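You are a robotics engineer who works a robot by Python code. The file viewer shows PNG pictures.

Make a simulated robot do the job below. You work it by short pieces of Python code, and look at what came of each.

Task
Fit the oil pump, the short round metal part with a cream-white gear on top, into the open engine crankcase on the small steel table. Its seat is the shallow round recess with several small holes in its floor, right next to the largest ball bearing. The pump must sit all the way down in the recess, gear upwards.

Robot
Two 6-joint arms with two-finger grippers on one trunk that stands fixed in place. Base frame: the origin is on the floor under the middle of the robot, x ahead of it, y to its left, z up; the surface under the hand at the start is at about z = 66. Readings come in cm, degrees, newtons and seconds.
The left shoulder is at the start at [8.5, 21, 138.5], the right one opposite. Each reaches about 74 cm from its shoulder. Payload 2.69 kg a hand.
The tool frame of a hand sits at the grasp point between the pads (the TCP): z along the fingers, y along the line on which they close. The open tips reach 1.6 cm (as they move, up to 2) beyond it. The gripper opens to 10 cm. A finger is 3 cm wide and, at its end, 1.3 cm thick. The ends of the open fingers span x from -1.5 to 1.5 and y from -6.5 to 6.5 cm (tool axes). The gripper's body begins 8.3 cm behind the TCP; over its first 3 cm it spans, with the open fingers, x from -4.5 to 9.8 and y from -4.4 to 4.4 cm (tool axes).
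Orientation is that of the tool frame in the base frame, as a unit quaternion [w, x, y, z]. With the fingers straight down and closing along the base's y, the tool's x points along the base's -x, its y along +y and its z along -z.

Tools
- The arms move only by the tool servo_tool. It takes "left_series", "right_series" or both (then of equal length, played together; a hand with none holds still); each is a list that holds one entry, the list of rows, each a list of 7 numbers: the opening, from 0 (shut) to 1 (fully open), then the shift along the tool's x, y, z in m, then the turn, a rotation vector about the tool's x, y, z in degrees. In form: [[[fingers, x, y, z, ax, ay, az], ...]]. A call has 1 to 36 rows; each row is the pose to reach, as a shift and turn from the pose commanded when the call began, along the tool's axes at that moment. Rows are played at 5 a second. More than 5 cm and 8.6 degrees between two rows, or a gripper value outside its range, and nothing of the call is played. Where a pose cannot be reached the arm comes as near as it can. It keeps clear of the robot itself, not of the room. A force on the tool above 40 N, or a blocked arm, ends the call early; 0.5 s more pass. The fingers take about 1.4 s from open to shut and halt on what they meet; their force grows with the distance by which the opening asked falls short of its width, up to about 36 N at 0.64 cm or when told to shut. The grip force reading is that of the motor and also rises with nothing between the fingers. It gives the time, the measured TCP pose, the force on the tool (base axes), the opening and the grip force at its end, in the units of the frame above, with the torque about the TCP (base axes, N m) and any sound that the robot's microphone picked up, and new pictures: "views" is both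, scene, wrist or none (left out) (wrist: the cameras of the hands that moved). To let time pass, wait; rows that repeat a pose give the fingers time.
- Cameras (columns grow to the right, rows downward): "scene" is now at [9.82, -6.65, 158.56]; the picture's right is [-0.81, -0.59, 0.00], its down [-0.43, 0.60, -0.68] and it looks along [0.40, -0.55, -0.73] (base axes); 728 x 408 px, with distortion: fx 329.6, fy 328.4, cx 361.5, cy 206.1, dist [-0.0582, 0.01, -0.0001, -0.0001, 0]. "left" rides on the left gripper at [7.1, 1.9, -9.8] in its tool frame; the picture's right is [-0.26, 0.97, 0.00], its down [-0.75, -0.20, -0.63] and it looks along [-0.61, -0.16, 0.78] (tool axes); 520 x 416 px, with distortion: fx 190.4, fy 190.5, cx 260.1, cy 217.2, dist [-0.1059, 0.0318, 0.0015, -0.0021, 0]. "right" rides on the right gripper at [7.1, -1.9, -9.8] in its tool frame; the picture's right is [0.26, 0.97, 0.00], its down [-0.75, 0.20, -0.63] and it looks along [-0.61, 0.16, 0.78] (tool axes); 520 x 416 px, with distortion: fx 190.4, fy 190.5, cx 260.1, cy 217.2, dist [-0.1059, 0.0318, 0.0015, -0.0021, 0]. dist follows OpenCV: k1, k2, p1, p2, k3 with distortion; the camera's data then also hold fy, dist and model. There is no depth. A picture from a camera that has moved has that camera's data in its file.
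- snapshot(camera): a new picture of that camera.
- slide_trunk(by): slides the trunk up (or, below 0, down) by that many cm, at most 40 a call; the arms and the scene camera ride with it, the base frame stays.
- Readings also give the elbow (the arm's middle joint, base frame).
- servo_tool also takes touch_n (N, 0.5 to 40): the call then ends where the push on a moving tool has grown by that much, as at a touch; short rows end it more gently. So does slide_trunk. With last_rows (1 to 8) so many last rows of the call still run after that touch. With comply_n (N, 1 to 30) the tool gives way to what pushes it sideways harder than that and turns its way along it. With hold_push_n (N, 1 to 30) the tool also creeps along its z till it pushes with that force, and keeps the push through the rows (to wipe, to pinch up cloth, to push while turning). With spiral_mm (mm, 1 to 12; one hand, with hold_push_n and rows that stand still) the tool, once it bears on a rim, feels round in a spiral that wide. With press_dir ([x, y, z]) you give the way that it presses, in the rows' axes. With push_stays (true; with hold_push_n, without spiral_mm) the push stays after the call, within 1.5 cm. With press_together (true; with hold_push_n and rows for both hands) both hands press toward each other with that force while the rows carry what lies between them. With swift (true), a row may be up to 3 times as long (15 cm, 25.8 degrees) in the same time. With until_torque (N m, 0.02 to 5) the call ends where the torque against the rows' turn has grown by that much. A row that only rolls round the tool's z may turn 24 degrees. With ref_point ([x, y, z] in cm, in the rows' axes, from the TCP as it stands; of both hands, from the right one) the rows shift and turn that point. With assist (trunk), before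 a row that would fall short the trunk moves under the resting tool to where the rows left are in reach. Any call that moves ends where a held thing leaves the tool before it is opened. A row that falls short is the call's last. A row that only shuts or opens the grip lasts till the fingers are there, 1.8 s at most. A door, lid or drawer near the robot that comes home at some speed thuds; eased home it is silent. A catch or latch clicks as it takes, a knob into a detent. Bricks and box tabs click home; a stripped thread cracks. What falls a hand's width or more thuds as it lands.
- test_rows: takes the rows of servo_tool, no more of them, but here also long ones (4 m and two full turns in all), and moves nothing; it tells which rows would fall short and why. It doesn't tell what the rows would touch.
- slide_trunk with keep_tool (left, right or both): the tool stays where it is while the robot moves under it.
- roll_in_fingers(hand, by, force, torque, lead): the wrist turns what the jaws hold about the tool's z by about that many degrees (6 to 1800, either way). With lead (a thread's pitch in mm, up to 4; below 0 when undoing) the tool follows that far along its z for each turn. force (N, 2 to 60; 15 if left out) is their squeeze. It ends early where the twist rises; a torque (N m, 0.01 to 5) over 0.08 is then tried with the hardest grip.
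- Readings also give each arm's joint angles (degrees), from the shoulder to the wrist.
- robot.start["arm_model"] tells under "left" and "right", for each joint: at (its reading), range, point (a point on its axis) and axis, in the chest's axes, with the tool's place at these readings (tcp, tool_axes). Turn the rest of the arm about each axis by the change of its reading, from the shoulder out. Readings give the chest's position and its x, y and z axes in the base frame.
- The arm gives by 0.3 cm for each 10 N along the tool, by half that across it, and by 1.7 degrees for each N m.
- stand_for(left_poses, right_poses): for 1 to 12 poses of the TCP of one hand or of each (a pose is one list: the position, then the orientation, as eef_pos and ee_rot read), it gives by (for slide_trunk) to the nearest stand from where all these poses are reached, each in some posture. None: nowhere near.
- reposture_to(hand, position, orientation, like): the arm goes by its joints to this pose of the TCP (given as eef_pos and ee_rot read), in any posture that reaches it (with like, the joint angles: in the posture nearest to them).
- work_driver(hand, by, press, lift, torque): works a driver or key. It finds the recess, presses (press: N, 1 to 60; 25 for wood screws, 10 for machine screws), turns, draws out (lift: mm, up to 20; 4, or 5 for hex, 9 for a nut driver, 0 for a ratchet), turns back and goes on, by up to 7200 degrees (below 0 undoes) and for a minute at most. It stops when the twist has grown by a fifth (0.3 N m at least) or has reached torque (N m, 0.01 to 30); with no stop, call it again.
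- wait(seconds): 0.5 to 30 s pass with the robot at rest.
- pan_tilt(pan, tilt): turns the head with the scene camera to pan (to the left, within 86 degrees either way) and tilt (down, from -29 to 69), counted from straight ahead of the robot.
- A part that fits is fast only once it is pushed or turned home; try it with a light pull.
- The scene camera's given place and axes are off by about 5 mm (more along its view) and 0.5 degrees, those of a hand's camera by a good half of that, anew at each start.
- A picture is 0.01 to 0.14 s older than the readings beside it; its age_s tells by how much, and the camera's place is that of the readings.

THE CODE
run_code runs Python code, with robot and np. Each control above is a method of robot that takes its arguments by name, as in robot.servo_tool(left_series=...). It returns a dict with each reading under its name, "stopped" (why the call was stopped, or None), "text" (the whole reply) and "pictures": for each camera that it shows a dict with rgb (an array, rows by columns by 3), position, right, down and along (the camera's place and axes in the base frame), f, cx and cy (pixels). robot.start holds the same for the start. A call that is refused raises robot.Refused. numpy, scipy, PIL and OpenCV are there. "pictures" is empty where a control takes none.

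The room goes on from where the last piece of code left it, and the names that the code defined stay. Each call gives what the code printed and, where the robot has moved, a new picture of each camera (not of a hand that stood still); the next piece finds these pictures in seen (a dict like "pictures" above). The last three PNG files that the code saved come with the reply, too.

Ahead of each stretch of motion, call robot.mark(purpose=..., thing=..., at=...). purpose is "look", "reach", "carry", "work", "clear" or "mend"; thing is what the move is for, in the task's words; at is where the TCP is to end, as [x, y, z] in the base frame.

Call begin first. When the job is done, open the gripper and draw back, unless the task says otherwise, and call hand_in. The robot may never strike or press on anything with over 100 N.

Request:
begin()

```text
The code runs in /workdir/runs/start0.
time_s: 0.0
left_eef_pos: [56.3, 21.15, 108.51]
left_ee_rot: [0.001, 0.0, 1.0, 0.0]
left_wrist_force: [0.2, -0.7, -1.1]
left_ft_torque: [0.02, 0.02, -0.01]
left_grip_width: 10.01
left_finger_force: 0.0
left_joint angles: [52.5, 6.4, 0.0, 62.6, 11.3, -112.6, 13.1]
left_elbow: [32.64, 20.32, 122.51]
right_eef_pos: [30.28, -43.51, 113.38]
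right_ee_rot: [0.0, 0.0, 1.0, -0.001]
right_wrist_force: [-0.2, 0.0, 0.1]
right_ft_torque: [-0.02, 0.01, 0.0]
right_grip_width: 9.99
right_finger_force: 0.0
right_joint angles: [-25.3, 109.5, 0.0, 130.1, 89.2, -58.3, 37.0]
right_elbow: [9.11, -48.74, 146.29]
trunk travel left (down, up): [-93.5, 0.5]
chest position: [-0.12, -0.03, 137.69]
chest axes: [[1.0, -0.0004, -0.0001], [0.0004, 1.0, 0.0001], [0.0001, -0.0001, 1.0]]
head pan, tilt: [-54.1, 47.3]
at 0 s; pictures: scene, right, left
```

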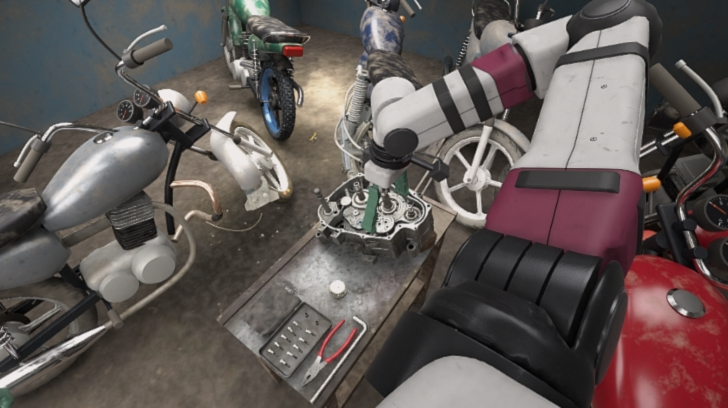

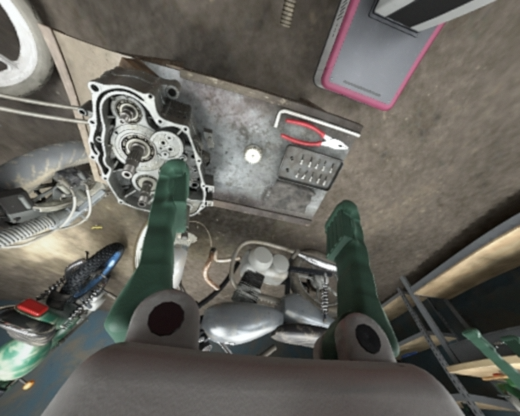

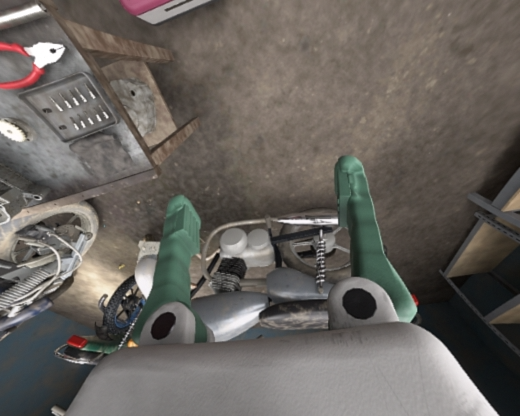

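```python
import cv2, numpy as np
from PIL import Image
from scipy.spatial.transform import Rotation as R
S=robot.start
print(S.keys())
for k,p in S['pictures'].items():
    print(k,{a:b for a,b in p.items() if a!='rgb'})
print(S['arm_model'])
def crop(p,box,s,name):
    im=Image.fromarray(p['rgb']).crop(box)
    im=im.resize((int(im.width*s),int(im.height*s)),Image.LANCZOS); im.save(name)
P0=S['pictures']
crop(P0['scene'],(270,150,470,350),5,'a.png')
crop(P0['right'],(70,40,290,230),5,'b.png')
```

```text
dict_keys(['stopped', 'text', 'time_s', 'left_eef_pos', 'left_ee_rot', 'left_wrist_force', 'left_ft_torque', 'left_grip_width', 'left_finger_force', 'left_joint angles', 'left_elbow', 'right_eef_pos', 'right_ee_rot', 'right_wrist_force', 'right_ft_torque', 'right_grip_width', 'right_finger_force', 'right_joint angles', 'right_elbow', 'trunk travel left (down, up)', 'chest position', 'chest axes', 'head pan, tilt', 'pictures', 'arm_model'])
scene {'position': array([  9.82,  -6.65, 158.56]), 'right': array([-0.8102, -0.5862,  0.    ]), 'down': array([-0.4308,  0.5954, -0.6782]), 'along': array([ 0.3975, -0.5494, -0.7349]), 'f': 329.6, 'cx': 361.5, 'cy': 206.1, 'fy': 328.4, 'dist': array([-0.0582,  0.01  , -0.0001, -0.0001,  0.    ]), 'model': 'radial', 'age_s': 0.043}
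right {'position': array([ 23.12, -45.32, 123.18]), 'right': array([-2.575e-01,  9.663e-01, -2.000e-04]), 'down': array([0.7513, 0.2004, 0.6288]), 'along': array([ 0.6076,  0.1617, -0.7776]), 'f': 190.4, 'cx': 260.1, 'cy': 217.2, 'fy': 190.5, 'dist': array([-0.1059,  0.0318,  0.0015, -0.0021,  0.    ]), 'model': 'radial', 'age_s': 0.038}
left {'position': array([ 49.08,  22.94, 118.17]), 'right': array([2.587e-01, 9.660e-01, 7.000e-04]), 'down': array([ 0.7504, -0.2014,  0.6295]), 'along': array([ 0.6082, -0.1623, -0.777 ]), 'f': 190.4, 'cx': 260.1, 'cy': 217.2, 'fy': 190.5, 'dist': array([-0.1059,  0.0318,  0.0015, -0.0021,  0.    ]), 'model': 'radial', 'age_s': 0.037}
{'left': {'at': [52.47, 6.38, 0.0, 62.59, 11.29, -112.57, 13.06], 'range': [[-66.0, 170.0], [-23.0, 147.0], [0.0, 0.0], [2.0, 144.0], [-164.0, 164.0], [-115.0, 115.0], [-172.0, 172.0]], 'point': [[6.98, 14.82, 0.01], [8.48, 21.02, 0.71], [15.21, 21.0, -4.7], [32.57, 20.31, -15.24], [40.47, 19.03, -14.84], [56.16, 21.22, -8.69], [56.16, 21.22, -14.19]], 'axis': [[0.0, -0.9554, -0.2954], [0.6091, -0.2342, 0.7577], [0.0, 0.0, 0.0], [-0.1487, -0.9722, -0.181], [-0.8993, 0.2091, -0.384], [-0.2263, -0.9741, -0.0003], [-0.0003, -0.0002, 1.0]], 'slides': [False, False, False, False, False, False, False], 'tcp': [56.16, 21.23, -29.19], 'tool_axes': [[-1.0, 0.0003, -0.0003], [0.0003, 1.0, 0.0002], [0.0003, 0.0002, -1.0]]}, 'right': {'at': [-25.34, 109.46, 0.0, 130.13, 89.23, -58.33, 36.96], 'range': [[-66.0, 170.0], [-23.0, 147.0], [0.0, 0.0], [2.0, 144.0], [-164.0, 164.0], [-115.0, 115.0], [-172.0, 172.0]], 'point': [[6.98, -14.78, 0.01], [6.17, -21.15, 0.18], [6.31, -29.3, 3.03], [9.14, -48.65, 8.54], [15.9, -47.01, 4.56], [30.21, -43.37, -3.85], [30.21, -43.37, -9.35]], 'axis': [[0.0, -0.9553, 0.2956], [-0.9039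, 0.1265, 0.4087], [0.0, 0.0, 0.0], [0.4275, 0.3048, 0.8511], [0.6802, 0.5117, -0.5249], [0.6011, -0.7991, 0.0], [0.0001, 0.0001, -1.0]], 'slides': [False, False, False, False, False, False, False], 'tcp': [30.21, -43.37, -24.35], 'tool_axes': [[-1.0, 0.0001, -0.0001], [0.0001, 1.0, 0.0001], [0.0001, 0.0001, -1.0]]}}
at 0 s; pictures: a.png, b.png
```

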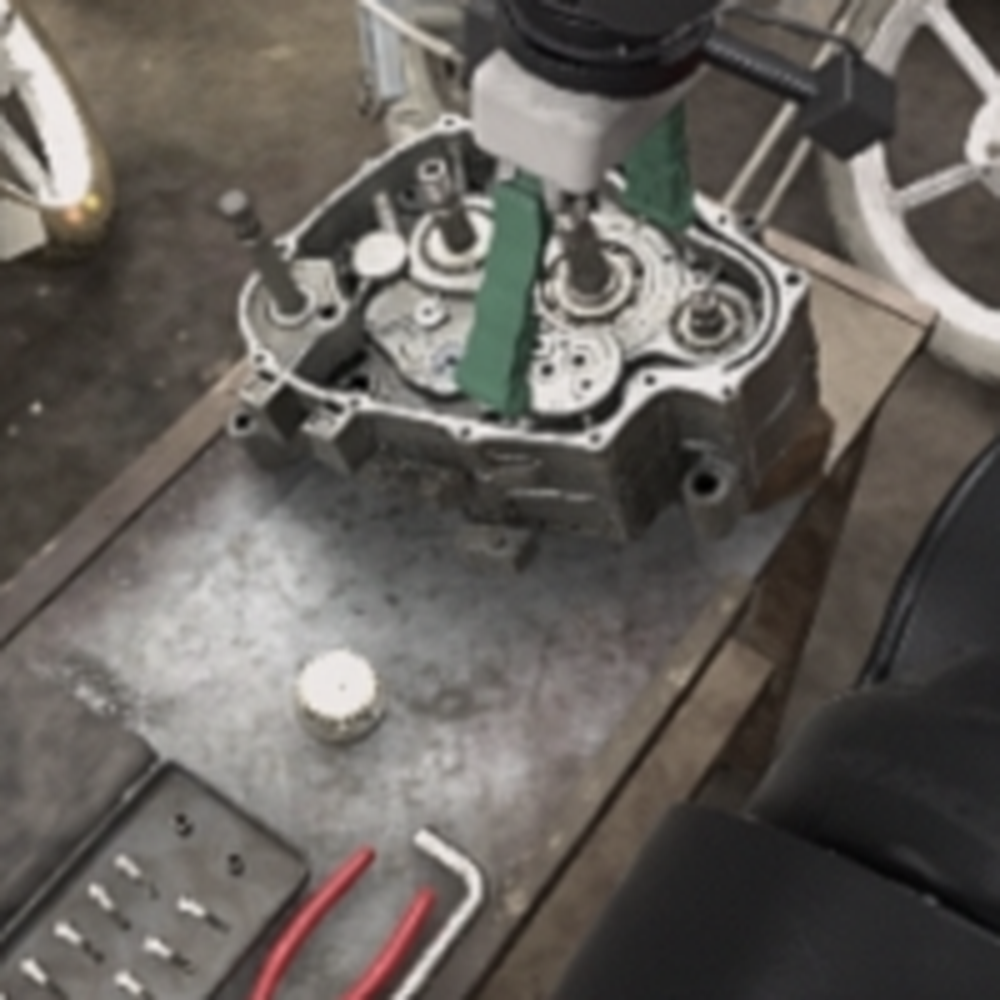

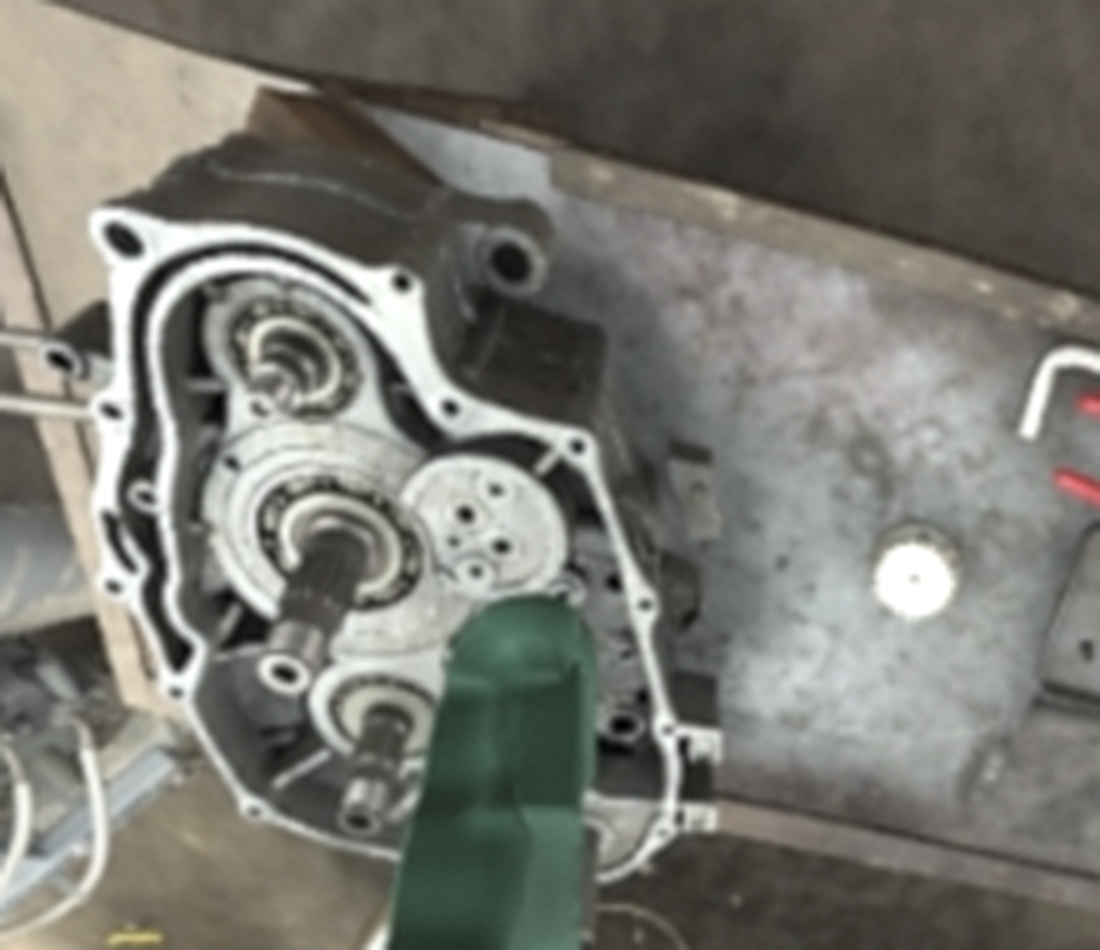

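```python
def Kd(p): return np.array([[p['f'],0,p['cx']],[0,p['fy'],p['cy']],[0,0,1.]]), np.array(p['dist'],float)
def Rc(p):
    M=np.array([p['right'],p['down'],p['along']],float).T
    u,s,vt=np.linalg.svd(M); return u@vt
def ray(p,uv):
    K,d=Kd(p)
    n=cv2.undistortPointsIter(np.array([[uv]],float),K,d,None,None,(3,100,1e-9))[0,0]
    v=Rc(p)@np.array([n[0],n[1],1]); return np.array(p['position'],float),v/np.linalg.norm(v)
def proj(p,X):
    K,d=Kd(p); X=np.atleast_2d(np.array(X,float))
    c=(X-p['position'])@Rc(p)
    return cv2.projectPoints(c,np.zeros(3),np.zeros(3),K,d)[0][:,0]
def atz(p,uv,z):
    o,v=ray(p,uv); return o+v*(z-o[2])/v[2]
def tri(*obs):
    A=np.zeros((3,3));b=np.zeros(3);rs=[]
    for p,uv in obs:
        o,v=ray(p,uv);M=np.eye(3)-np.outer(v,v);A+=M;b+=M@o;rs.append((M,o))
    X=np.linalg.solve(A,b); return X.round(2),[round(float(np.linalg.norm(M@(X-o))),2) for M,o in rs]
def cp(box,s,x,y): return (box[0]+(x+.5)/s-.5, box[1]+(y+.5)/s-.5)
sa=lambda x,y:(P0['scene'],cp((270,150),5,x,y))
rb=lambda x,y:(P0['right'],cp((70,40),5,x,y))
print('pump',tri(sa(339,685),rb(914,579)))
print('pump',tri(sa(339,685),rb(914,579),(P0['left'],(10,131))))
print('hole c',tri(sa(579,360),rb(466,514)))
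print('hole 2',tri(sa(550,371),rb(502,545)))
print('hole 3',tri(sa(587,384),rb(497,489)))
print('corner',tri(sa(793,279),rb(124,238)))
print('lug',tri(sa(706,484),rb(512,263)))
print('rim',tri(sa(596,438),rb(578,446)))
print('rim',tri(sa(651,380),rb(451,408)))
print('rim',tri(sa(465,431),rb(646,604)))
print('crank',tri(sa(572,200),rb(284,673)))
print('shaft2',tri(sa(432,168),rb(358,820)))
crop(P0['left'],(0,80,100,180),8,'a.png')
```

```text
pump (array([ 43.99, -42.2 ,  69.33]), [0.52, 0.52])
pump (array([ 43.82, -42.11,  69.02]), [0.8, 0.27, 0.58])
hole c (array([ 40.92, -62.55,  82.31]), [0.52, 0.52])
hole 2 (array([ 42.18, -61.23,  81.7 ]), [0.46, 0.46])
hole 3 (array([ 39.34, -60.99,  82.74]), [0.52, 0.52])
corner (array([ 30.82, -67.99,  91.6 ]), [0.42, 0.42])
lug (array([ 31.11, -61.65,  78.94]), [0.43, 0.43])
rim (array([ 36.41, -57.31,  83.73]), [0.49, 0.49])
rim (array([ 35.57, -61.67,  85.27]), [0.48, 0.48])
rim (array([ 43.77, -54.76,  81.25]), [0.54, 0.54])
crank (array([ 44.78, -66.26,  90.95]), [0.15, 0.15])
shaft2 (array([ 55.52, -66.97,  86.61]), [0.47, 0.47])
at 0 s; pictures: a.png
```

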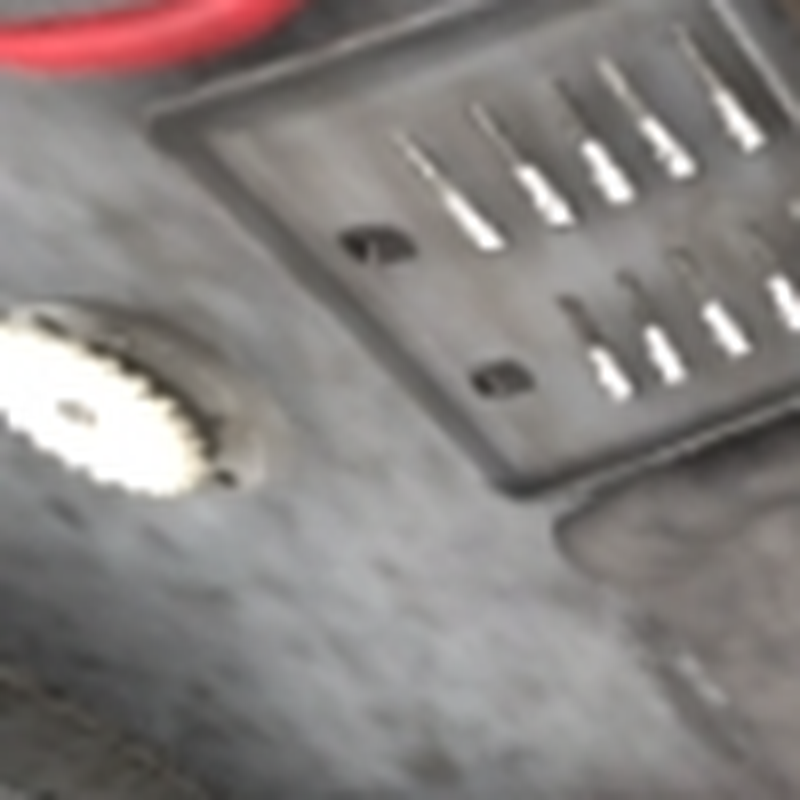

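```python
def q2R(q): return R.from_quat([q[1],q[2],q[3],q[0]])
def R2q(r):
    q=r.as_quat(); return [float(q[3]),float(q[0]),float(q[1]),float(q[2])]
Rdown=q2R([0,0,1,0])
def ori(yaw,n=(0,0,1)):
    n=np.array(n,float);n/=np.linalg.norm(n)
    ax=np.cross([0,0,1],n);s=np.linalg.norm(ax)
    t=R.from_rotvec(ax/s*np.arcsin(s)) if s>1e-9 else R.identity()
    return t*R.from_euler('z',yaw,degrees=True)*Rdown
for yaw in (0,-30,-60,-90):
    for n in ((0,0,1),(0.2,0.3,1)):
        ps=[[44,-42,68]+R2q(ori(yaw)),[44,-42,92]+R2q(ori(yaw)),[41,-62,82]+R2q(ori(yaw,n)),[43,-58,96]+R2q(ori(yaw,n))]
        print(yaw,n,robot.stand_for(right_poses=ps)['text'])
crop(P0['scene'],(0,0,728,408),2,'a.png')
crop(P0['right'],(0,0,520,416),2.5,'b.png')
```

```text
0 (0, 0, 1) by: None
0 (0.2, 0.3, 1) by: None
-30 (0, 0, 1) by: None
-30 (0.2, 0.3, 1) by: None
-60 (0, 0, 1) by: None
-60 (0.2, 0.3, 1) by: None
-90 (0, 0, 1) by: None
-90 (0.2, 0.3, 1) by: None
at 0 s; pictures: scene, a.png, b.png
```

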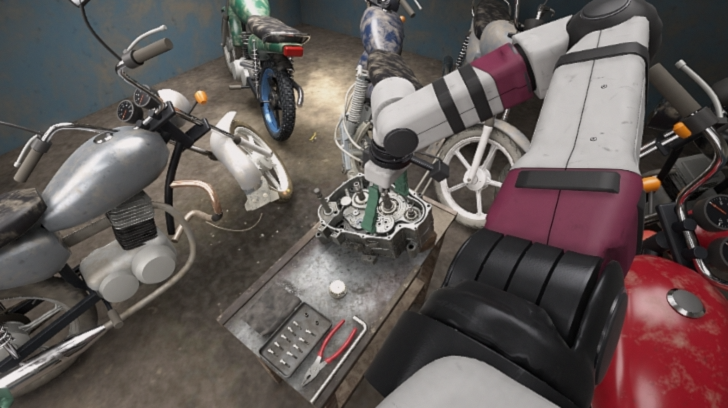

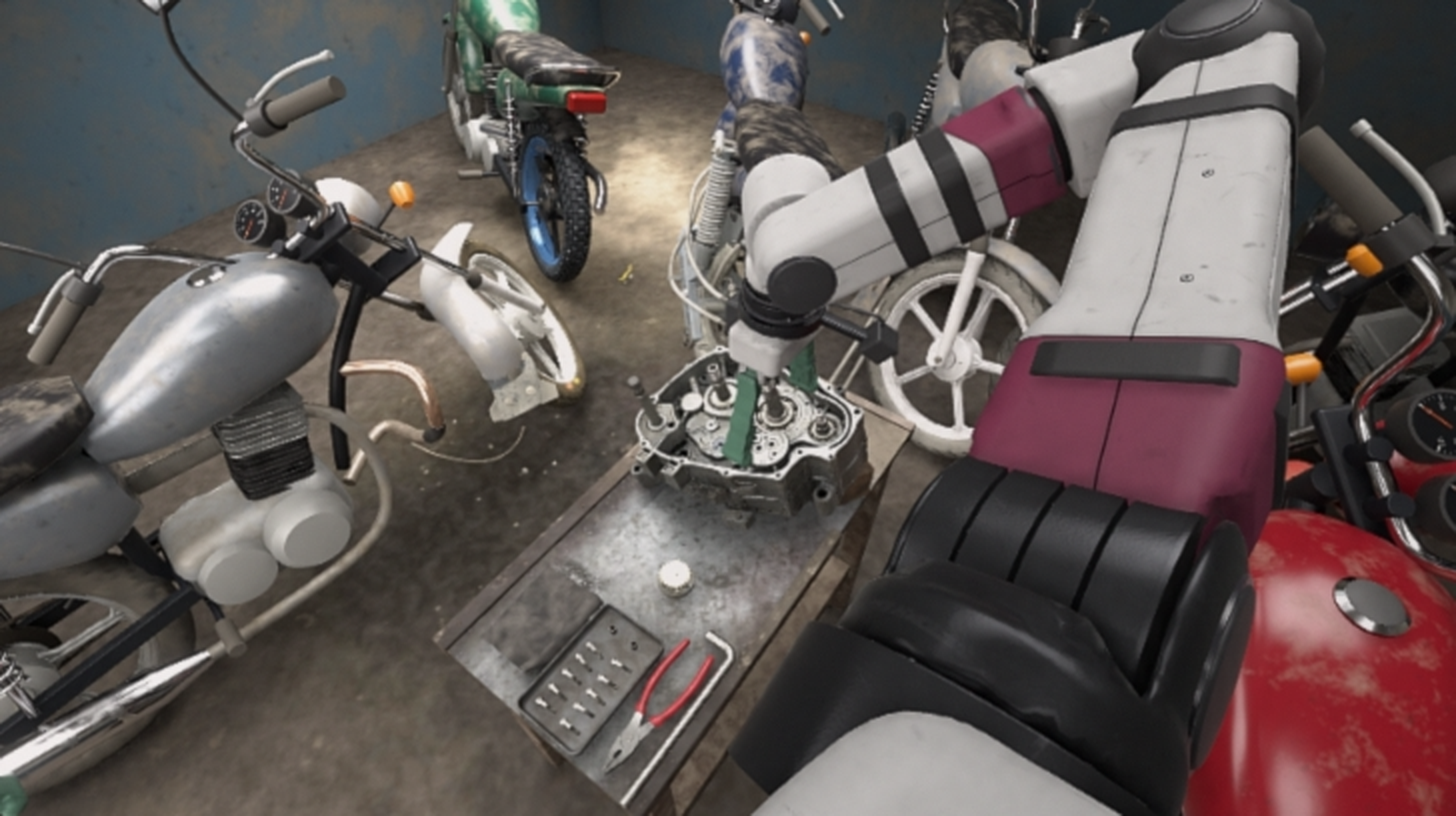

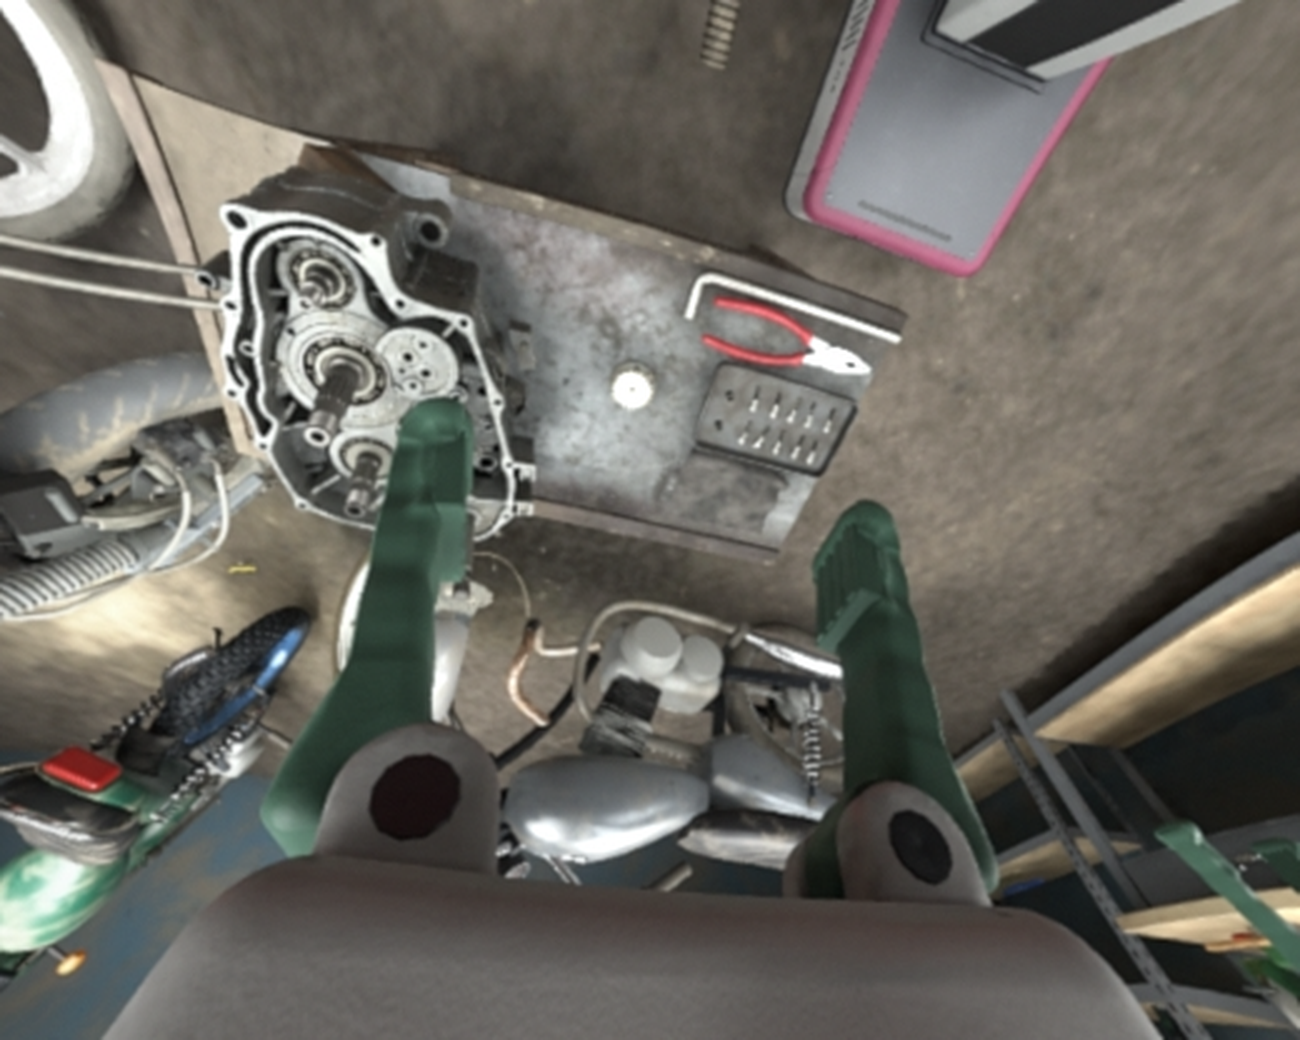

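```python
for nm,p,n in (('pump',[44,-42,68],(0,0,1)),('above',[44,-42,92],(0,0,1)),('seat',[41,-62,82],(0,0,1)),('seat t',[41,-62,82],(.2,.3,1)),('seat t2',[41,-62,82],(.2,.2,1)),('pre t',[43,-58,96],(.2,.3,1))):
    print(nm,[robot.stand_for(right_poses=[p+R2q(ori(y,n))])['text'] for y in (0,-60)])
from scipy.optimize import least_squares
AM=S['arm_model']['right']
def fk(q,chest):
    T=np.eye(4)
    pts=[]
    for i in range(7):
        a=np.array(AM['axis'][i]);p=np.array(AM['point'][i])
        pts.append(T[:3,:3]@p+T[:3,3]+chest)
        if np.linalg.norm(a)<.5: continue
        r=R.from_rotvec(a/np.linalg.norm(a)*np.radians(q[i]-AM['at'][i])).as_matrix()
        M=np.eye(4);M[:3,:3]=r;M[:3,3]=p-r@p;T=T@M
    return T[:3,:3]@np.array(AM['tcp'])+T[:3,3]+chest, T[:3,:3]@np.array(AM['tool_axes']).T, pts
idx=[0,1,3,4,5,6]
lo=np.array([AM['range'][i][0] for i in idx]);hi=np.array([AM['range'][i][1] for i in idx])
def ik(p,r,dz,q0=None):
    ch=np.array(S['chest position'])+[0,0,dz]
    q0=np.array(AM['at'] if q0 is None else q0,float)
    def full(x):
        q=np.zeros(7);q[idx]=x;return q
    def f(x):
        a,b,_=fk(full(x),ch)
        return np.r_[a-p,np.degrees((R.from_matrix(b)*r.inv()).as_rotvec())*.5]
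    s=least_squares(f,np.clip(q0[idx],lo+.01,hi-.01),bounds=(lo,hi))
    return full(s.x).round(1),round(float(np.linalg.norm(s.fun)),2),fk(full(s.x),ch)[2][3].round(1)
for dz in (-15,-20,-25,-30,-35,-40):
    print(dz)
    for nm,p,n in (('pump',[44,-42,68],(0,0,1)),('above',[44,-42,92],(0,0,1)),('seat',[41,-62,82],(0,0,1)),('seat t',[41,-62,82],(.2,.3,1)),('pre t',[43,-58,96],(.2,.3,1))):
        print('  ',nm,*ik(np.array(p),ori(0,n),dz))
```

```text
pump ['by: -30.0', 'by: -40.0']
above ['by: -10.0', 'by: -20.0']
seat ['by: None', 'by: None']
seat t ['by: None', 'by: None']
seat t2 ['by: None', 'by: None']
pre t ['by: None', 'by: None']
-15
   pump [ 37.2  21.9   0.   17.   24.8 -57.2 -16.9] 0.75 [ 27.5 -29.6 103.6]
   above [  23.6   40.2    0.    94.1   43.  -115.    10.4] 0.35 [ 20.7 -38.8 104. ]
   seat [ 38.9  48.3   0.   20.9  40.5 -73.6 -36.4] 2.45 [ 25.7 -40.5 110.8]
   seat t [ 42.9  40.6   0.   15.6  14.5 -70.4 -25.5] 1.88 [ 28.1 -37.2 109.9]
   pre t [-61.  147.    0.  100.4 103.6 -24.2  25.6] 9.52 [ 22.6 -40.1 136.4]
-20
   pump [ 26.   24.5   0.   50.2  24.2 -78.6  -8.6] 0.0 [ 22.7 -31.9  95.6]
   above [  22.8   49.8    0.   101.6   56.5 -115.    17.8] 2.17 [ 19.5 -42.3 102.1]
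   seat [ 43.1  51.6   0.   21.1  40.  -80.5 -37.1] 1.07 [ 26.4 -41.2 108.2]
   seat t [ 47.3  43.6   0.   15.8  14.3 -76.9 -27.8] 0.36 [ 29.1 -37.8 107.3]
   pre t [-53.3 147.    0.   95.5 120.3 -35.    8.5] 8.26 [ 21.7 -39.5 133.4]
-25
   pump [ 22.4  27.6   0.   67.6  26.7 -91.4  -3.7] 0.0 [ 20.9 -33.6  90.4]
   above [-37.9 147.    0.  120.2 116.  -22.3  27.7] 7.41 [ 19.2 -38.4 131.9]
   seat [ 47.8  54.8   0.   21.3  38.8 -87.1 -37.7] 0.06 [ 27.  -41.8 105.8]
   seat t [ 40.6  47.7   0.   38.5  18.9 -94.  -25.1] 0.0 [ 26.3 -40.1 101.2]
   pre t [-4.750e+01  1.470e+02  0.000e+00  9.030e+01  1.278e+02 -4.480e+01
 -1.000e-01] 7.22 [ 20.9 -39.1 129.8]
-30
   pump [  21.5   31.3    0.    79.5   30.9 -101.6    0.9] 0.0 [ 20.4 -35.3  86.1]
   above [-29.3 147.    0.  111.8 138.2 -36.8   7.5] 6.65 [ 17.3 -37.9 128.5]
   seat [ 41.4  59.7   0.   41.1  45.4 -99.7 -29.2] 0.0 [ 24.2 -43.8 100.5]
   seat t [-63.3 147.    0.   91.4 120.  -27.8   7.3] 8.36 [ 22.8 -40.3 120.8]
   pre t [-42.2 147.    0.   85.6 131.1 -53.9  -5.2] 6.61 [ 20.  -38.7 126. ]
-35
   pump [  22.4   35.8    0.    88.6   36.7 -110.2    6. ] 0.0 [ 20.5 -37.1  82.5]
   above [-22.9 147.    0.  106.6 143.5 -47.4   3.3] 6.19 [ 15.8 -37.6 124.6]
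   seat [  44.2   63.3    0.    45.3   46.8 -106.8  -27.4] 0.0 [ 24.1 -44.5  97.5]
   seat t [-57.9 147.    0.   84.6 131.8 -38.9  -5.8] 6.91 [ 22.3 -39.9 117.2]
   pre t [-37.  147.    0.   81.2 132.5 -62.2  -8.8] 6.48 [ 19.  -38.4 122.1]
-40
   pump [  23.5   41.9    0.    95.3   45.4 -115.    11.6] 0.8 [ 20.6 -39.4  79.5]
   above [-17.  147.    0.  101.9 146.1 -56.8   1.5] 6.23 [ 14.3 -37.3 120.4]
   seat [  51.3   65.4    0.    43.4   44.  -112.5  -29.1] 0.0 [ 25.  -44.4  95.3]
   seat t [-53.1 147.    0.   78.9 135.9 -48.8 -11.8] 5.83 [ 21.7 -39.5 113.4]
   pre t [-31.9 147.    0.   77.2 132.8 -69.7 -11.7] 6.87 [ 17.9 -38.1 118.1]
at 0 s; pictures: scene
```

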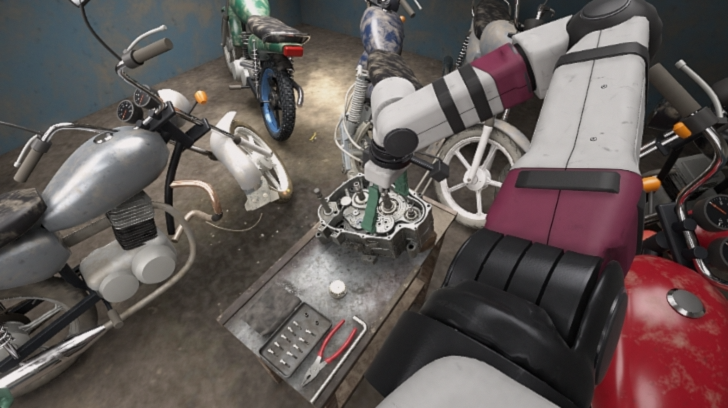

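```python
L=[(sa(233,203),sa(292,303)),(sa(432,168),sa(462,240)),(sa(572,200),sa(592,285)),(sa(707,278),sa(707,320)),(rb(284,673),rb(337,545)),(rb(358,820),rb(388,715)),(rb(262,405),rb(294,355))]
N=[]
for a,b in L:
    n=np.cross(ray(*a)[1],ray(*b)[1]);N.append(n)
N=np.array(N);u,s,vt=np.linalg.svd(N);print(s,vt[-1],[round(float(np.degrees(np.arcsin(n@vt[-1]/np.linalg.norm(n)))),1) for n in N])
pr=[((793,279),(124,238)),((596,438),(578,446)),((651,380),(451,408)),((465,431),(646,604)),((728,392),(402,283)),((354,401),(668,731)),((260,357),(664,832)),((451,122),(253,811)),((722,218),(112,410))]
X=np.array([tri(sa(*a),rb(*b))[0] for a,b in pr]);print(X,[tri(sa(*a),rb(*b))[1][0] for a,b in pr])
u,s,vt=np.linalg.svd(X-X.mean(0));print(vt[-1],(X-X.mean(0))@vt[-1])
rng=np.random.default_rng(0)
def allik(p,r,dz,n=25):
    out=[]
    for i in range(n):
        q0=np.zeros(7);q0[idx]=rng.uniform(lo,hi)
        q,e,el=ik(np.array(p,float),r,dz,q0)
        if e<.1 and not any(np.abs(q-o[0]).max()<3 for o in out): out.append((q,el))
    return out
np.set_printoptions(suppress=True,linewidth=150)
for nm,p,n,dz in (('start',[30.28,-43.5,113.4],(0,0,1),0),('pump',[44,-42,68],(0,0,1),-20),('pump',[44,-42,68],(0,0,1),-30),('above',[44,-42,92],(0,0,1),-10),('seat',[41,-62,82],(.2,.3,1),-25),('pre',[42.5,-59.5,90],(.2,.3,1),-25)):
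    print(nm,dz)
    for o in allik(p,ori(0,n),dz): print('   ',*o)
```

```text
[0.1912002  0.02962508 0.00319067] [-0.02837868 -0.29424484 -0.95530865] [-0.1, 0.9, -0.8, -3.8, 0.5, -0.9, 2.0]
[[ 30.82 -67.99  91.6 ]
 [ 36.41 -57.31  83.73]
 [ 35.57 -61.67  85.27]
 [ 43.77 -54.76  81.25]
 [ 31.21 -62.5   86.7 ]
 [ 51.31 -53.53  79.72]
 [ 59.05 -53.53  78.41]
 [ 60.45 -75.64  81.78]
 [ 37.4  -72.36  88.56]] [0.42, 0.49, 0.48, 0.54, 0.4, 0.53, 0.55, 0.37, 0.57]
[0.27065513 0.25156255 0.92922661] [ 2.21980157 -0.89356163 -0.78671568 -0.56453738 -0.8467749   0.36390749
  1.24149131 -0.81014585  0.07653506]
start 0
    [ -10.    90.9    0.   102.   -90.9   80.4 -170.8] [  7.8 -50.1 137.8]
    [-21.5 104.4   0.  129.9  88.  -64.6  36.5] [  8.2 -49.3 144.1]
    [-30.6 117.5   0.  129.2  92.4 -49.2  36.4] [ 10.9 -47.3 149.2]
pump -20
    [ 26.   24.5   0.   50.2  24.2 -78.6  -8.6] [ 22.7 -31.9  95.6]
pump -30
    [  21.5   31.3    0.    79.5   30.9 -101.6    0.9] [ 20.4 -35.3  86.1]
    [  23.1   44.3    0.    60.8 -138.4   90.7  166.8] [ 20.2 -40.4  90.3]
above -10
    [  22.1   34.8    0.    87.    35.4 -108.6    5. ] [ 20.4 -36.7 107.1]
    [  23.8   47.9    0.    66.9 -135.1   96.8  170. ] [ 20.1 -41.6 111.6]
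seat -25
    [ 40.6  47.7   0.   38.5  18.9 -94.  -25.1] [ 26.3 -40.1 101.2]
    [  43.7   59.3    0.    23.  -156.7   85.8  140.1] [ 24.9 -43.5 106. ]
pre -25
    [  42.5   50.7    0.    54.7   21.3 -111.7  -21.6] [ 26.4 -41.  102.8]
    [  44.5   63.     0.    40.7 -154.7  103.9  144.4] [ 24.2 -44.4 107.5]
at 0 s; pictures: none, as the robot has not moved
```

```python
from scipy.spatial.transform import Slerp
cmd={'p':np.array(S['right_eef_pos'],float),'r':q2R(S['right_ee_rot']),'g':1.0}
def rows_from(poses,gs):
    out=[]
    for (p,r),g in zip(poses,gs):
        d=cmd['r'].inv().apply(np.array(p)-cmd['p'])/100
        a=np.degrees((cmd['r'].inv()*r).as_rotvec())
        out.append([float(g)]+d.tolist()+a.tolist())
    return [out]
def line(p,r,n,g=None):
    g=cmd['g'] if g is None else g
    t=(1-np.cos(np.pi*np.arange(1,n+1)/n))/2
    sl=Slerp([0,1],R.concatenate([cmd['r'],r]))
    return [(cmd['p']+(np.array(p)-cmd['p'])*k,sl(min(k,1.))) for k in t],[cmd['g']+(g-cmd['g'])*k for k in t]
def trace(poses,dz,q):
    for p,r in poses:
        q,e,el=ik(p,r,dz,q);print(np.round(p,1),q,e,el)
    return q
ps,gs=line([43.5,-43,100],ori(-90),18)
print(robot.test_rows(right_series=rows_from(ps,gs))['text'])
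trace(ps,0,S['right_joint angles'])
```

```text
every row is in reach
[ 30.4 -43.5 113.3] [-19.2 100.8   0.  129.8  86.7 -68.7  37.2] 0.0 [  7.8 -49.7 142.5]
[ 30.7 -43.5 113. ] [-15.4  94.8   0.  129.4  84.5 -75.4  38.9] 0.0 [  7.4 -50.  139.7]
[ 31.2 -43.5 112.5] [-11.4  88.1   0.  128.5  81.9 -82.5  41.5] 0.0 [  7.3 -50.1 136.5]
[ 31.8 -43.5 111.8] [ -7.6  81.4   0.  127.1  78.8 -89.3  44.8] 0.0 [  7.7 -49.7 133.1]
[ 32.6 -43.4 111. ] [ -4.1  74.7   0.  125.1  75.1 -95.5  48.7] 0.0 [  8.4 -49.  129.9]
[ 33.6 -43.4 110. ] [  -0.9   68.2    0.   122.6   70.9 -100.9   52.9] 0.0 [  9.3 -48.  127. ]
[ 34.6 -43.3 109. ] [   2.1   62.2    0.   119.6   66.3 -105.1   57.1] 0.0 [ 10.4 -46.7 124.4]
[ 35.7 -43.3 107.9] [   4.9   56.8    0.   116.    61.4 -108.3   61.4] 0.0 [ 11.7 -45.2 122.2]
[ 36.9 -43.3 106.7] [   7.5   51.9    0.   112.    56.4 -110.2   65.6] 0.0 [ 12.9 -43.7 120.5]
[ 38.  -43.2 105.5] [   9.9   47.8    0.   107.8   51.7 -111.    69.8] 0.0 [ 14.1 -42.3 119.2]
[ 39.2 -43.2 104.4] [  12.1   44.3    0.   103.4   47.5 -110.9   74. ] 0.0 [ 15.3 -41.  118.3]
[ 40.2 -43.1 103.3] [  14.2   41.5    0.    99.    43.9 -110.1   78.1] 0.0 [ 16.4 -39.9 117.6]
[ 41.1 -43.1 102.4] [  16.    39.3    0.    94.8   40.9 -109.    82. ] 0.0 [ 17.4 -38.9 117.2]
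[ 42.  -43.1 101.6] [  17.6   37.6    0.    91.1   38.5 -107.7   85.5] 0.0 [ 18.2 -38.1 117. ]
[ 42.6 -43.  100.9] [  19.    36.3    0.    87.9   36.8 -106.4   88.4] 0.0 [ 18.9 -37.5 116.9]
[ 43.1 -43.  100.4] [  20.    35.4    0.    85.5   35.6 -105.4   90.6] 0.0 [ 19.4 -37.1 116.8]
[ 43.4 -43.  100.1] [  20.6   34.9    0.    84.    34.9 -104.7   92. ] 0.0 [ 19.7 -36.8 116.8]
[ 43.5 -43.  100. ] [  20.8   34.7    0.    83.5   34.6 -104.5   92.5] 0.0 [ 19.9 -36.7 116.8]
at 0 s; pictures: scene
```

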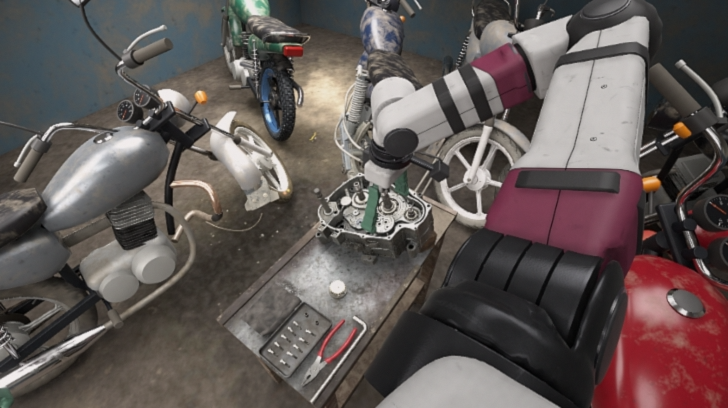

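```python
def go(ps,gs,**kw):
    r=robot.servo_tool(right_series=rows_from(ps,gs),**kw)
    if r['stopped'] is None and not any(k in kw for k in('hold_push_n','comply_n')):
        cmd.update(p=np.array(ps[-1][0],float),r=ps[-1][1],g=gs[-1])
    else:
        cmd.update(p=np.array(r['right_eef_pos'],float),r=q2R(r['right_ee_rot']),g=gs[-1])
    print('\n'.join(l for l in r['text'].split('\n') if not l.startswith('left')))
    return r
robot.mark(purpose='reach',thing='oil pump',at=[43.5,-43,100])
r1=go(ps,gs)
```

```text
time_s: 4.0
right_eef_pos: [43.5, -42.71, 100.05]
right_ee_rot: [-0.002, 0.708, 0.706, -0.001]
right_wrist_force: [-0.5, -0.3, 0.1]
right_ft_torque: [-0.02, 0.0, 0.01]
right_grip_width: 9.99
right_finger_force: 0.2
right_joint angles: [20.6, 34.5, 0.0, 84.0, 34.7, -105.0, 92.8]
right_elbow: [19.95, -36.66, 116.98]
right joints allow a turn about the tool's z of: [80.0, -260.0]
trunk travel left (down, up): [-93.5, 0.5]
chest position: [-0.11, -0.03, 137.67]
chest axes: [[1.0, 0.0, -0.0002], [0.0, 1.0, 0.0001], [0.0002, -0.0001, 1.0]]
head pan, tilt: [-54.1, 47.3]
at 4 s; pictures: scene, right
```

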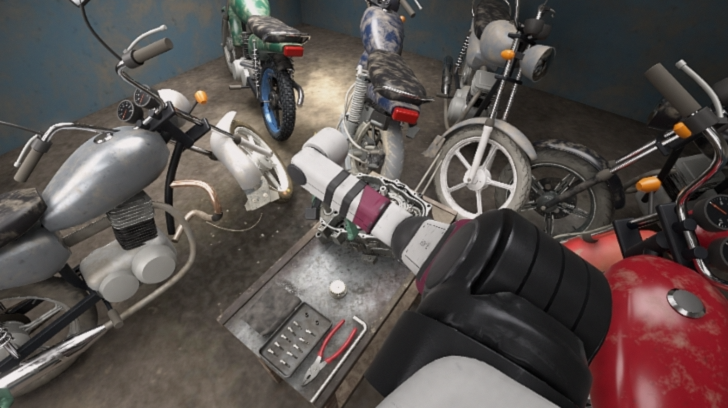

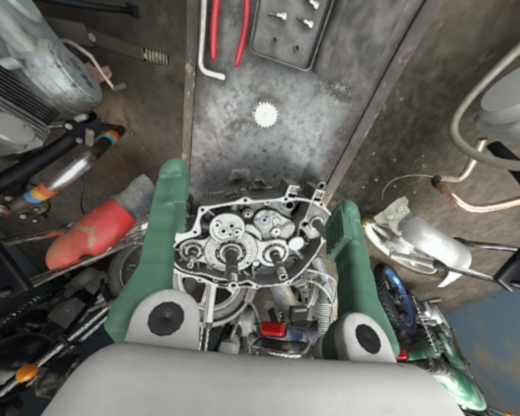

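```python
def avg(cam='right',n=6):
    L=[robot.snapshot(camera=cam)['pictures'][cam] for i in range(n)]
    p=dict(L[-1]);p['rgb']=np.mean([l['rgb'].astype(float) for l in L],0).round().astype(np.uint8);return p
V1=avg()
print({a:b for a,b in V1.items() if a!='rgb'})
crop(V1,(165,170,335,300),7,'a.png')
crop(V1,(240,90,290,140),14,'b.png')
```

```text
{'position': array([ 41.67, -35.84, 109.83]), 'right': array([ 0.9662,  0.2576, -0.0033]), 'down': array([ 0.2026, -0.752 ,  0.6273]), 'along': array([ 0.1591, -0.6067, -0.7789]), 'f': 190.4, 'cx': 260.1, 'cy': 217.2, 'fy': 190.5, 'dist': array([-0.1059,  0.0318,  0.0015, -0.0021,  0.    ]), 'model': 'radial', 'age_s': 0.044}
at 4 s; pictures: a.png, b.png
```

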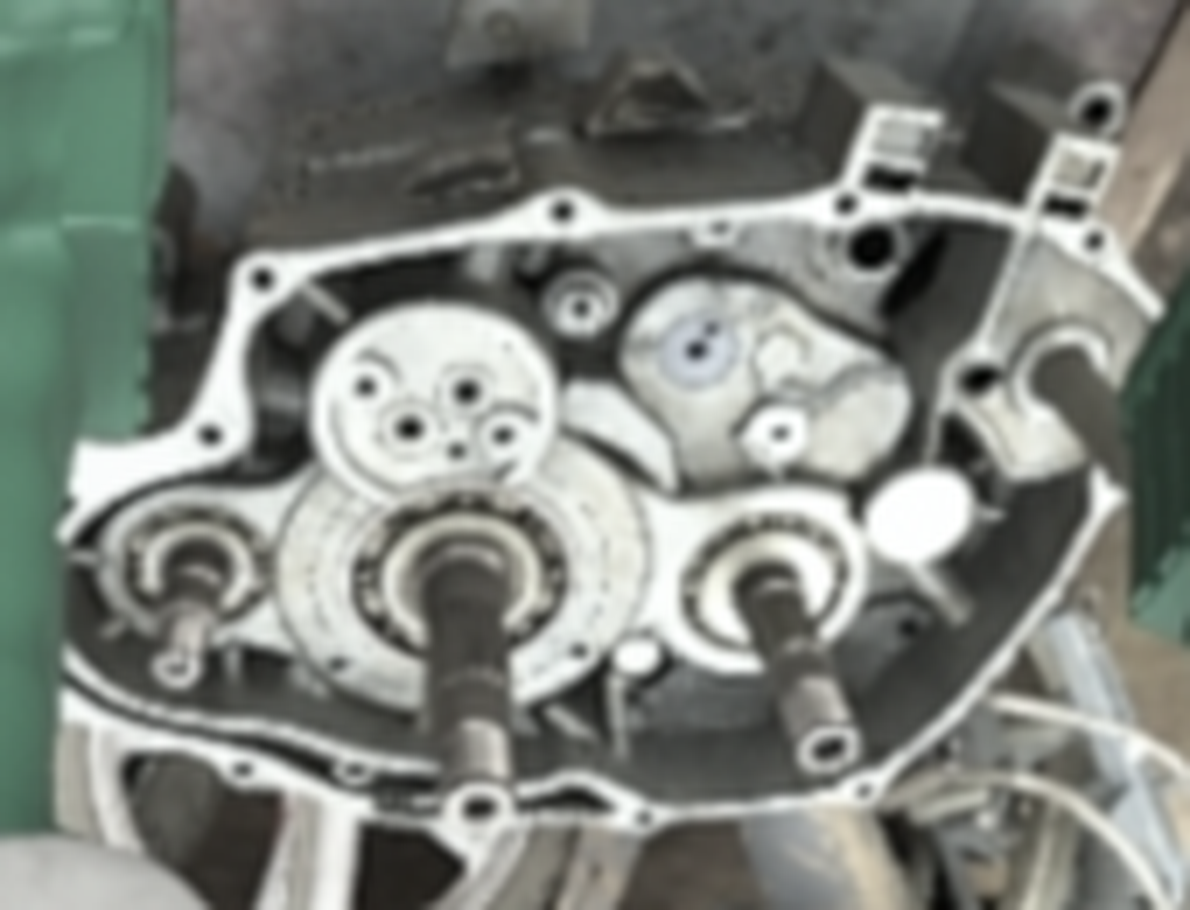

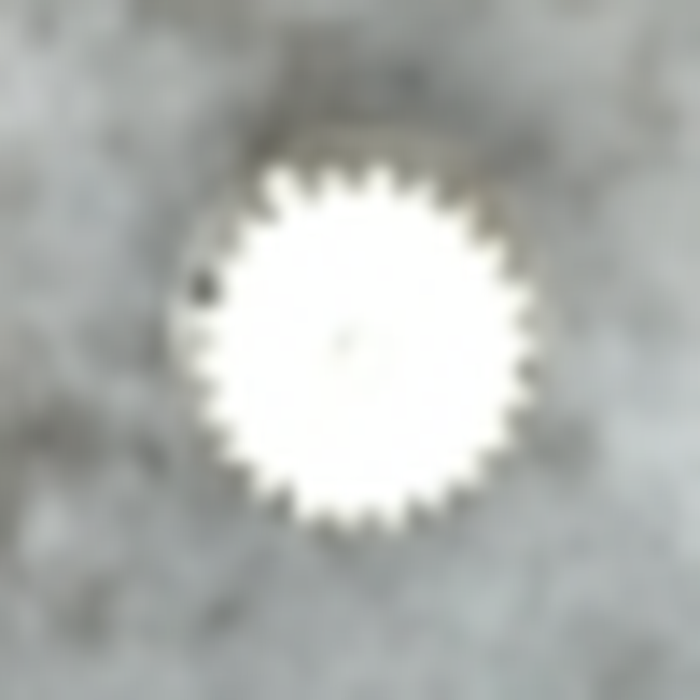

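```python
v1=lambda x,y:(V1,cp((165,170),7,x,y))
F={'r1':[rb(578,446),v1(262,278)],'r2':[rb(451,408),v1(210,435)],'r3':[rb(646,604),v1(562,211)],'r4':[rb(668,731),v1(846,205)],'r5':[rb(664,832),v1(1093,241)],
'r6':[rb(253,811),v1(865,791)],'r7':[rb(177,691),v1(644,817)],'r8':[rb(112,410),v1(242,768)],
'h1':[rb(466,514),v1(409,428)],'h2':[rb(502,545),v1(466,391)],'h3':[rb(497,489),v1(366,386)],'h4':[rb(476,571),v1(503,435)],'h5':[rb(453,541),v1(457,450)],
'crank':[rb(284,673),v1(479,807)],'main':[rb(358,820),v1(828,748)],'pump':[rb(914,579),(V1,cp((240,90),14,364,347))]}
XF={}
for k,o in F.items():
    XF[k],e=tri(*o);print(k,XF[k],e)
X=np.array([XF[k] for k in XF if k[0]=='r'])
u,s,vt=np.linalg.svd(X-X.mean(0));print(vt[-1],(X-X.mean(0))@vt[-1])
```

```text
r1 [ 36.52 -57.92  82.4 ] [0.25, 0.25]
r2 [ 35.76 -62.53  83.75] [0.25, 0.25]
r3 [ 43.66 -54.98  80.76] [0.29, 0.29]
r4 [ 51.09 -53.59  79.58] [0.3, 0.3]
r5 [ 58.67 -53.46  78.53] [0.34, 0.34]
r6 [ 58.74 -74.08  83.7 ] [0.31, 0.31]
r7 [ 51.12 -75.51  85.04] [0.31, 0.31]
r8 [ 37.88 -74.14  86.41] [0.26, 0.26]
h1 [ 40.91 -62.97  81.55] [0.26, 0.26]
h2 [ 42.27 -61.63  80.96] [0.29, 0.29]
h3 [ 39.48 -61.61  81.58] [0.3, 0.3]
h4 [ 43.59 -62.65  81.4 ] [0.27, 0.27]
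h5 [ 42.4  -63.68  81.34] [0.26, 0.26]
crank [ 44.59 -66.04  91.38] [0.23, 0.23]
main [ 54.1  -65.92  88.02] [0.28, 0.28]
pump [ 44.33 -42.34  67.41] [0.28, 0.28]
[0.12171035 0.24301635 0.9623563 ] [-0.05160648  0.03476927 -0.04639086  0.0601293   0.00381174 -0.02328365 -0.00867243  0.03124311]
at 4 s; pictures: none, as the robot has not moved
```

```python
n0=np.array([.122,.243,.962]);seat0=np.array([41.5,-62.2,81.2])
q1=r1['right_joint angles']
for dz in (-18,-20,-22,-24,-26,-28):
    print(dz)
    for nm,p,n in (('pump',[44.3,-42.3,66.5],(0,0,1)),('lift',[44,-45,80],(.06,.12,1)),('lift2',[43.5,-51,87],n0),('pre8',seat0+8*n0,n0),('pre4',seat0+4*n0,n0),('seat',seat0+1.5*n0,n0)):
        print('  ',nm,*ik(np.array(p),ori(-90,n),dz,q1))
```

```text
-18
   pump [ 38.5  22.9   0.   17.2  25.3 -59.4  72.7] 0.19 [ 28.  -30.  101.2]
   lift [  24.9   30.7    0.    71.7   22.6 -101.1   86.9] 0.0 [ 21.9 -34.8  98.7]
   lift2 [  29.4   38.6    0.    71.2   21.2 -109.1   82.7] 0.0 [ 23.3 -37.7 102. ]
   pre8 [ 37.9  47.7   0.   46.2  24.  -96.1  68.4] 0.0 [ 25.4 -40.4 107.3]
   pre4 [ 42.   45.3   0.   29.6  20.9 -83.8  64. ] 0.0 [ 27.2 -39.1 107.9]
   seat [ 45.8  44.    0.   16.8  19.2 -74.2  61.2] 0.53 [ 28.5 -38.2 108.9]
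-20
   pump [ 30.   23.9   0.   39.3  24.2 -72.1  78.5] 0.0 [ 24.5 -31.3  96.6]
   lift [  24.9   32.2    0.    75.9   24.3 -105.1   88.2] 0.0 [ 21.9 -35.4  97.1]
   lift2 [  30.    40.2    0.    74.2   22.9 -112.6   83.4] 0.0 [ 23.4 -38.3 100.7]
   pre8 [  37.8   49.4    0.    50.1   25.3 -100.    69. ] 0.0 [ 25.1 -40.9 105.8]
   pre4 [ 39.4  47.1   0.   38.4  22.8 -90.1  65.7] 0.0 [ 26.  -40.  105.6]
   seat [ 47.6  45.2   0.   16.8  19.  -76.8  60.4] 0.0 [ 28.9 -38.4 107.9]
-22
   pump [ 26.7  25.    0.   50.   24.6 -79.1  81.2] 0.0 [ 23.  -32.1  93.9]
   lift [  25.2   33.8    0.    79.6   26.3 -108.9   89.6] 0.0 [ 21.9 -36.1  95.6]
   lift2 [  31.    41.8    0.    75.7   24.5 -115.    83.7] 0.34 [ 23.7 -38.8  99.4]
   pre8 [  38.2   50.9    0.    53.    26.5 -103.4   69.4] 0.0 [ 25.  -41.4 104.5]
   pre4 [ 38.4  48.8   0.   43.9  24.4 -94.8  66.7] 0.0 [ 25.4 -40.7 103.8]
   seat [ 40.6  47.2   0.   34.3  22.5 -87.5  64.1] 0.0 [ 26.4 -39.9 104.1]
-24
   pump [ 24.7  26.2   0.   57.9  25.4 -84.7  83.3] 0.0 [ 22.1 -32.8  91.7]
   lift [  25.8   35.5    0.    82.8   28.4 -112.5   91. ] 0.0 [ 22.  -36.7  94.2]
   lift2 [  32.9   43.2    0.    74.4   25.5 -115.    82.8] 1.52 [ 24.2 -39.2  98.4]
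   pre8 [  39.1   52.4    0.    55.2   27.5 -106.5   69.6] 0.0 [ 25.  -41.8 103.2]
   pre4 [ 38.2  50.4   0.   47.9  25.7 -98.7  67.4] 0.0 [ 25.1 -41.3 102.3]
   seat [ 39.1  49.    0.   40.9  24.2 -92.7  65.4] 0.0 [ 25.6 -40.7 102.1]
-26
   pump [ 23.5  27.5   0.   64.3  26.6 -89.6  85.2] 0.0 [ 21.4 -33.4  89.6]
   lift [  26.5   37.4    0.    85.2   30.8 -115.    92.3] 0.31 [ 22.2 -37.4  92.9]
   lift2 [  35.2   44.5    0.    72.2   26.  -115.    81.4] 2.65 [ 24.9 -39.4  97.5]
   pre8 [  40.3   53.8    0.    56.7   28.2 -109.4   69.5] 0.0 [ 25.1 -42.2 102.1]
   pre4 [  38.5   52.     0.    51.    26.9 -102.2   67.9] 0.0 [ 24.9 -41.7 100.9]
   seat [ 38.6  50.6   0.   45.5  25.6 -96.9  66.2] 0.0 [ 25.2 -41.3 100.5]
-28
   pump [ 22.8  28.9   0.   69.9  28.  -94.1  87.1] 0.0 [ 21.  -34.1  87.8]
   lift [  26.8   39.8    0.    86.4   34.  -115.    93.1] 1.51 [ 22.1 -38.4  91.7]
   lift2 [  38.9   45.2    0.    68.    25.1 -115.    79.2] 3.72 [ 26.1 -39.3  96.9]
   pre8 [  41.9   55.1    0.    57.6   28.6 -112.1   69.2] 0.0 [ 25.3 -42.4 101. ]
   pre4 [  39.3   53.5    0.    53.2   27.8 -105.3   68. ] 0.0 [ 24.9 -42.2  99.7]
   seat [  38.7   52.2    0.    48.8   26.8 -100.5   66.7] 0.0 [ 24.9 -41.8  99.1]
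at 4 s; pictures: none, as the robot has not moved
```

```python
robot.mark(purpose='reach',thing='oil pump',at=[43.5,-42.8,78])
r2=robot.slide_trunk(by=-22);print(r2['text'])
cmd['p']=cmd['p']+[0,0,-22]
V2=avg()
print({a:b for a,b in V2.items() if a!='rgb'})
crop(V2,(160,60,360,360),4,'a.png')
```

```text
time_s: 7.2
left_eef_pos: [56.04, 21.23, 86.71]
left_ee_rot: [0.001, 0.0, 1.0, 0.0]
left_wrist_force: [0.5, 0.5, -0.1]
left_ft_torque: [0.02, 0.0, -0.02]
left_grip_width: 10.01
left_finger_force: 0.0
left_joint angles: [52.4, 6.4, 0.0, 62.8, 11.2, -112.7, 13.1]
left_elbow: [32.5, 20.18, 100.37]
right_eef_pos: [43.6, -42.88, 77.97]
right_ee_rot: [-0.002, 0.707, 0.707, 0.0]
right_wrist_force: [0.0, -1.0, -0.6]
right_ft_torque: [-0.01, 0.0, 0.0]
right_grip_width: 9.99
right_finger_force: 0.1
right_joint angles: [20.6, 34.5, 0.0, 83.9, 34.7, -104.9, 92.7]
right_elbow: [20.0, -36.57, 94.81]
trunk travel left (down, up): [-71.5, 22.5]
chest position: [0.03, 0.07, 115.82]
chest axes: [[1.0, 0.0, 0.0001], [0.0, 1.0, 0.0], [-0.0001, 0.0, 1.0]]
head pan, tilt: [-54.1, 47.3]
{'position': array([ 41.6 , -35.76,  87.87]), 'right': array([ 0.966 ,  0.2585, -0.0033]), 'down': array([ 0.2033, -0.7518,  0.6273]), 'along': array([ 0.1597, -0.6066, -0.7787]), 'f': 190.4, 'cx': 260.1, 'cy': 217.2, 'fy': 190.5, 'dist': array([-0.1059,  0.0318,  0.0015, -0.0021,  0.    ]), 'model': 'radial', 'age_s': 0.018}
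at 7 s; pictures: scene, right, left, a.png
```

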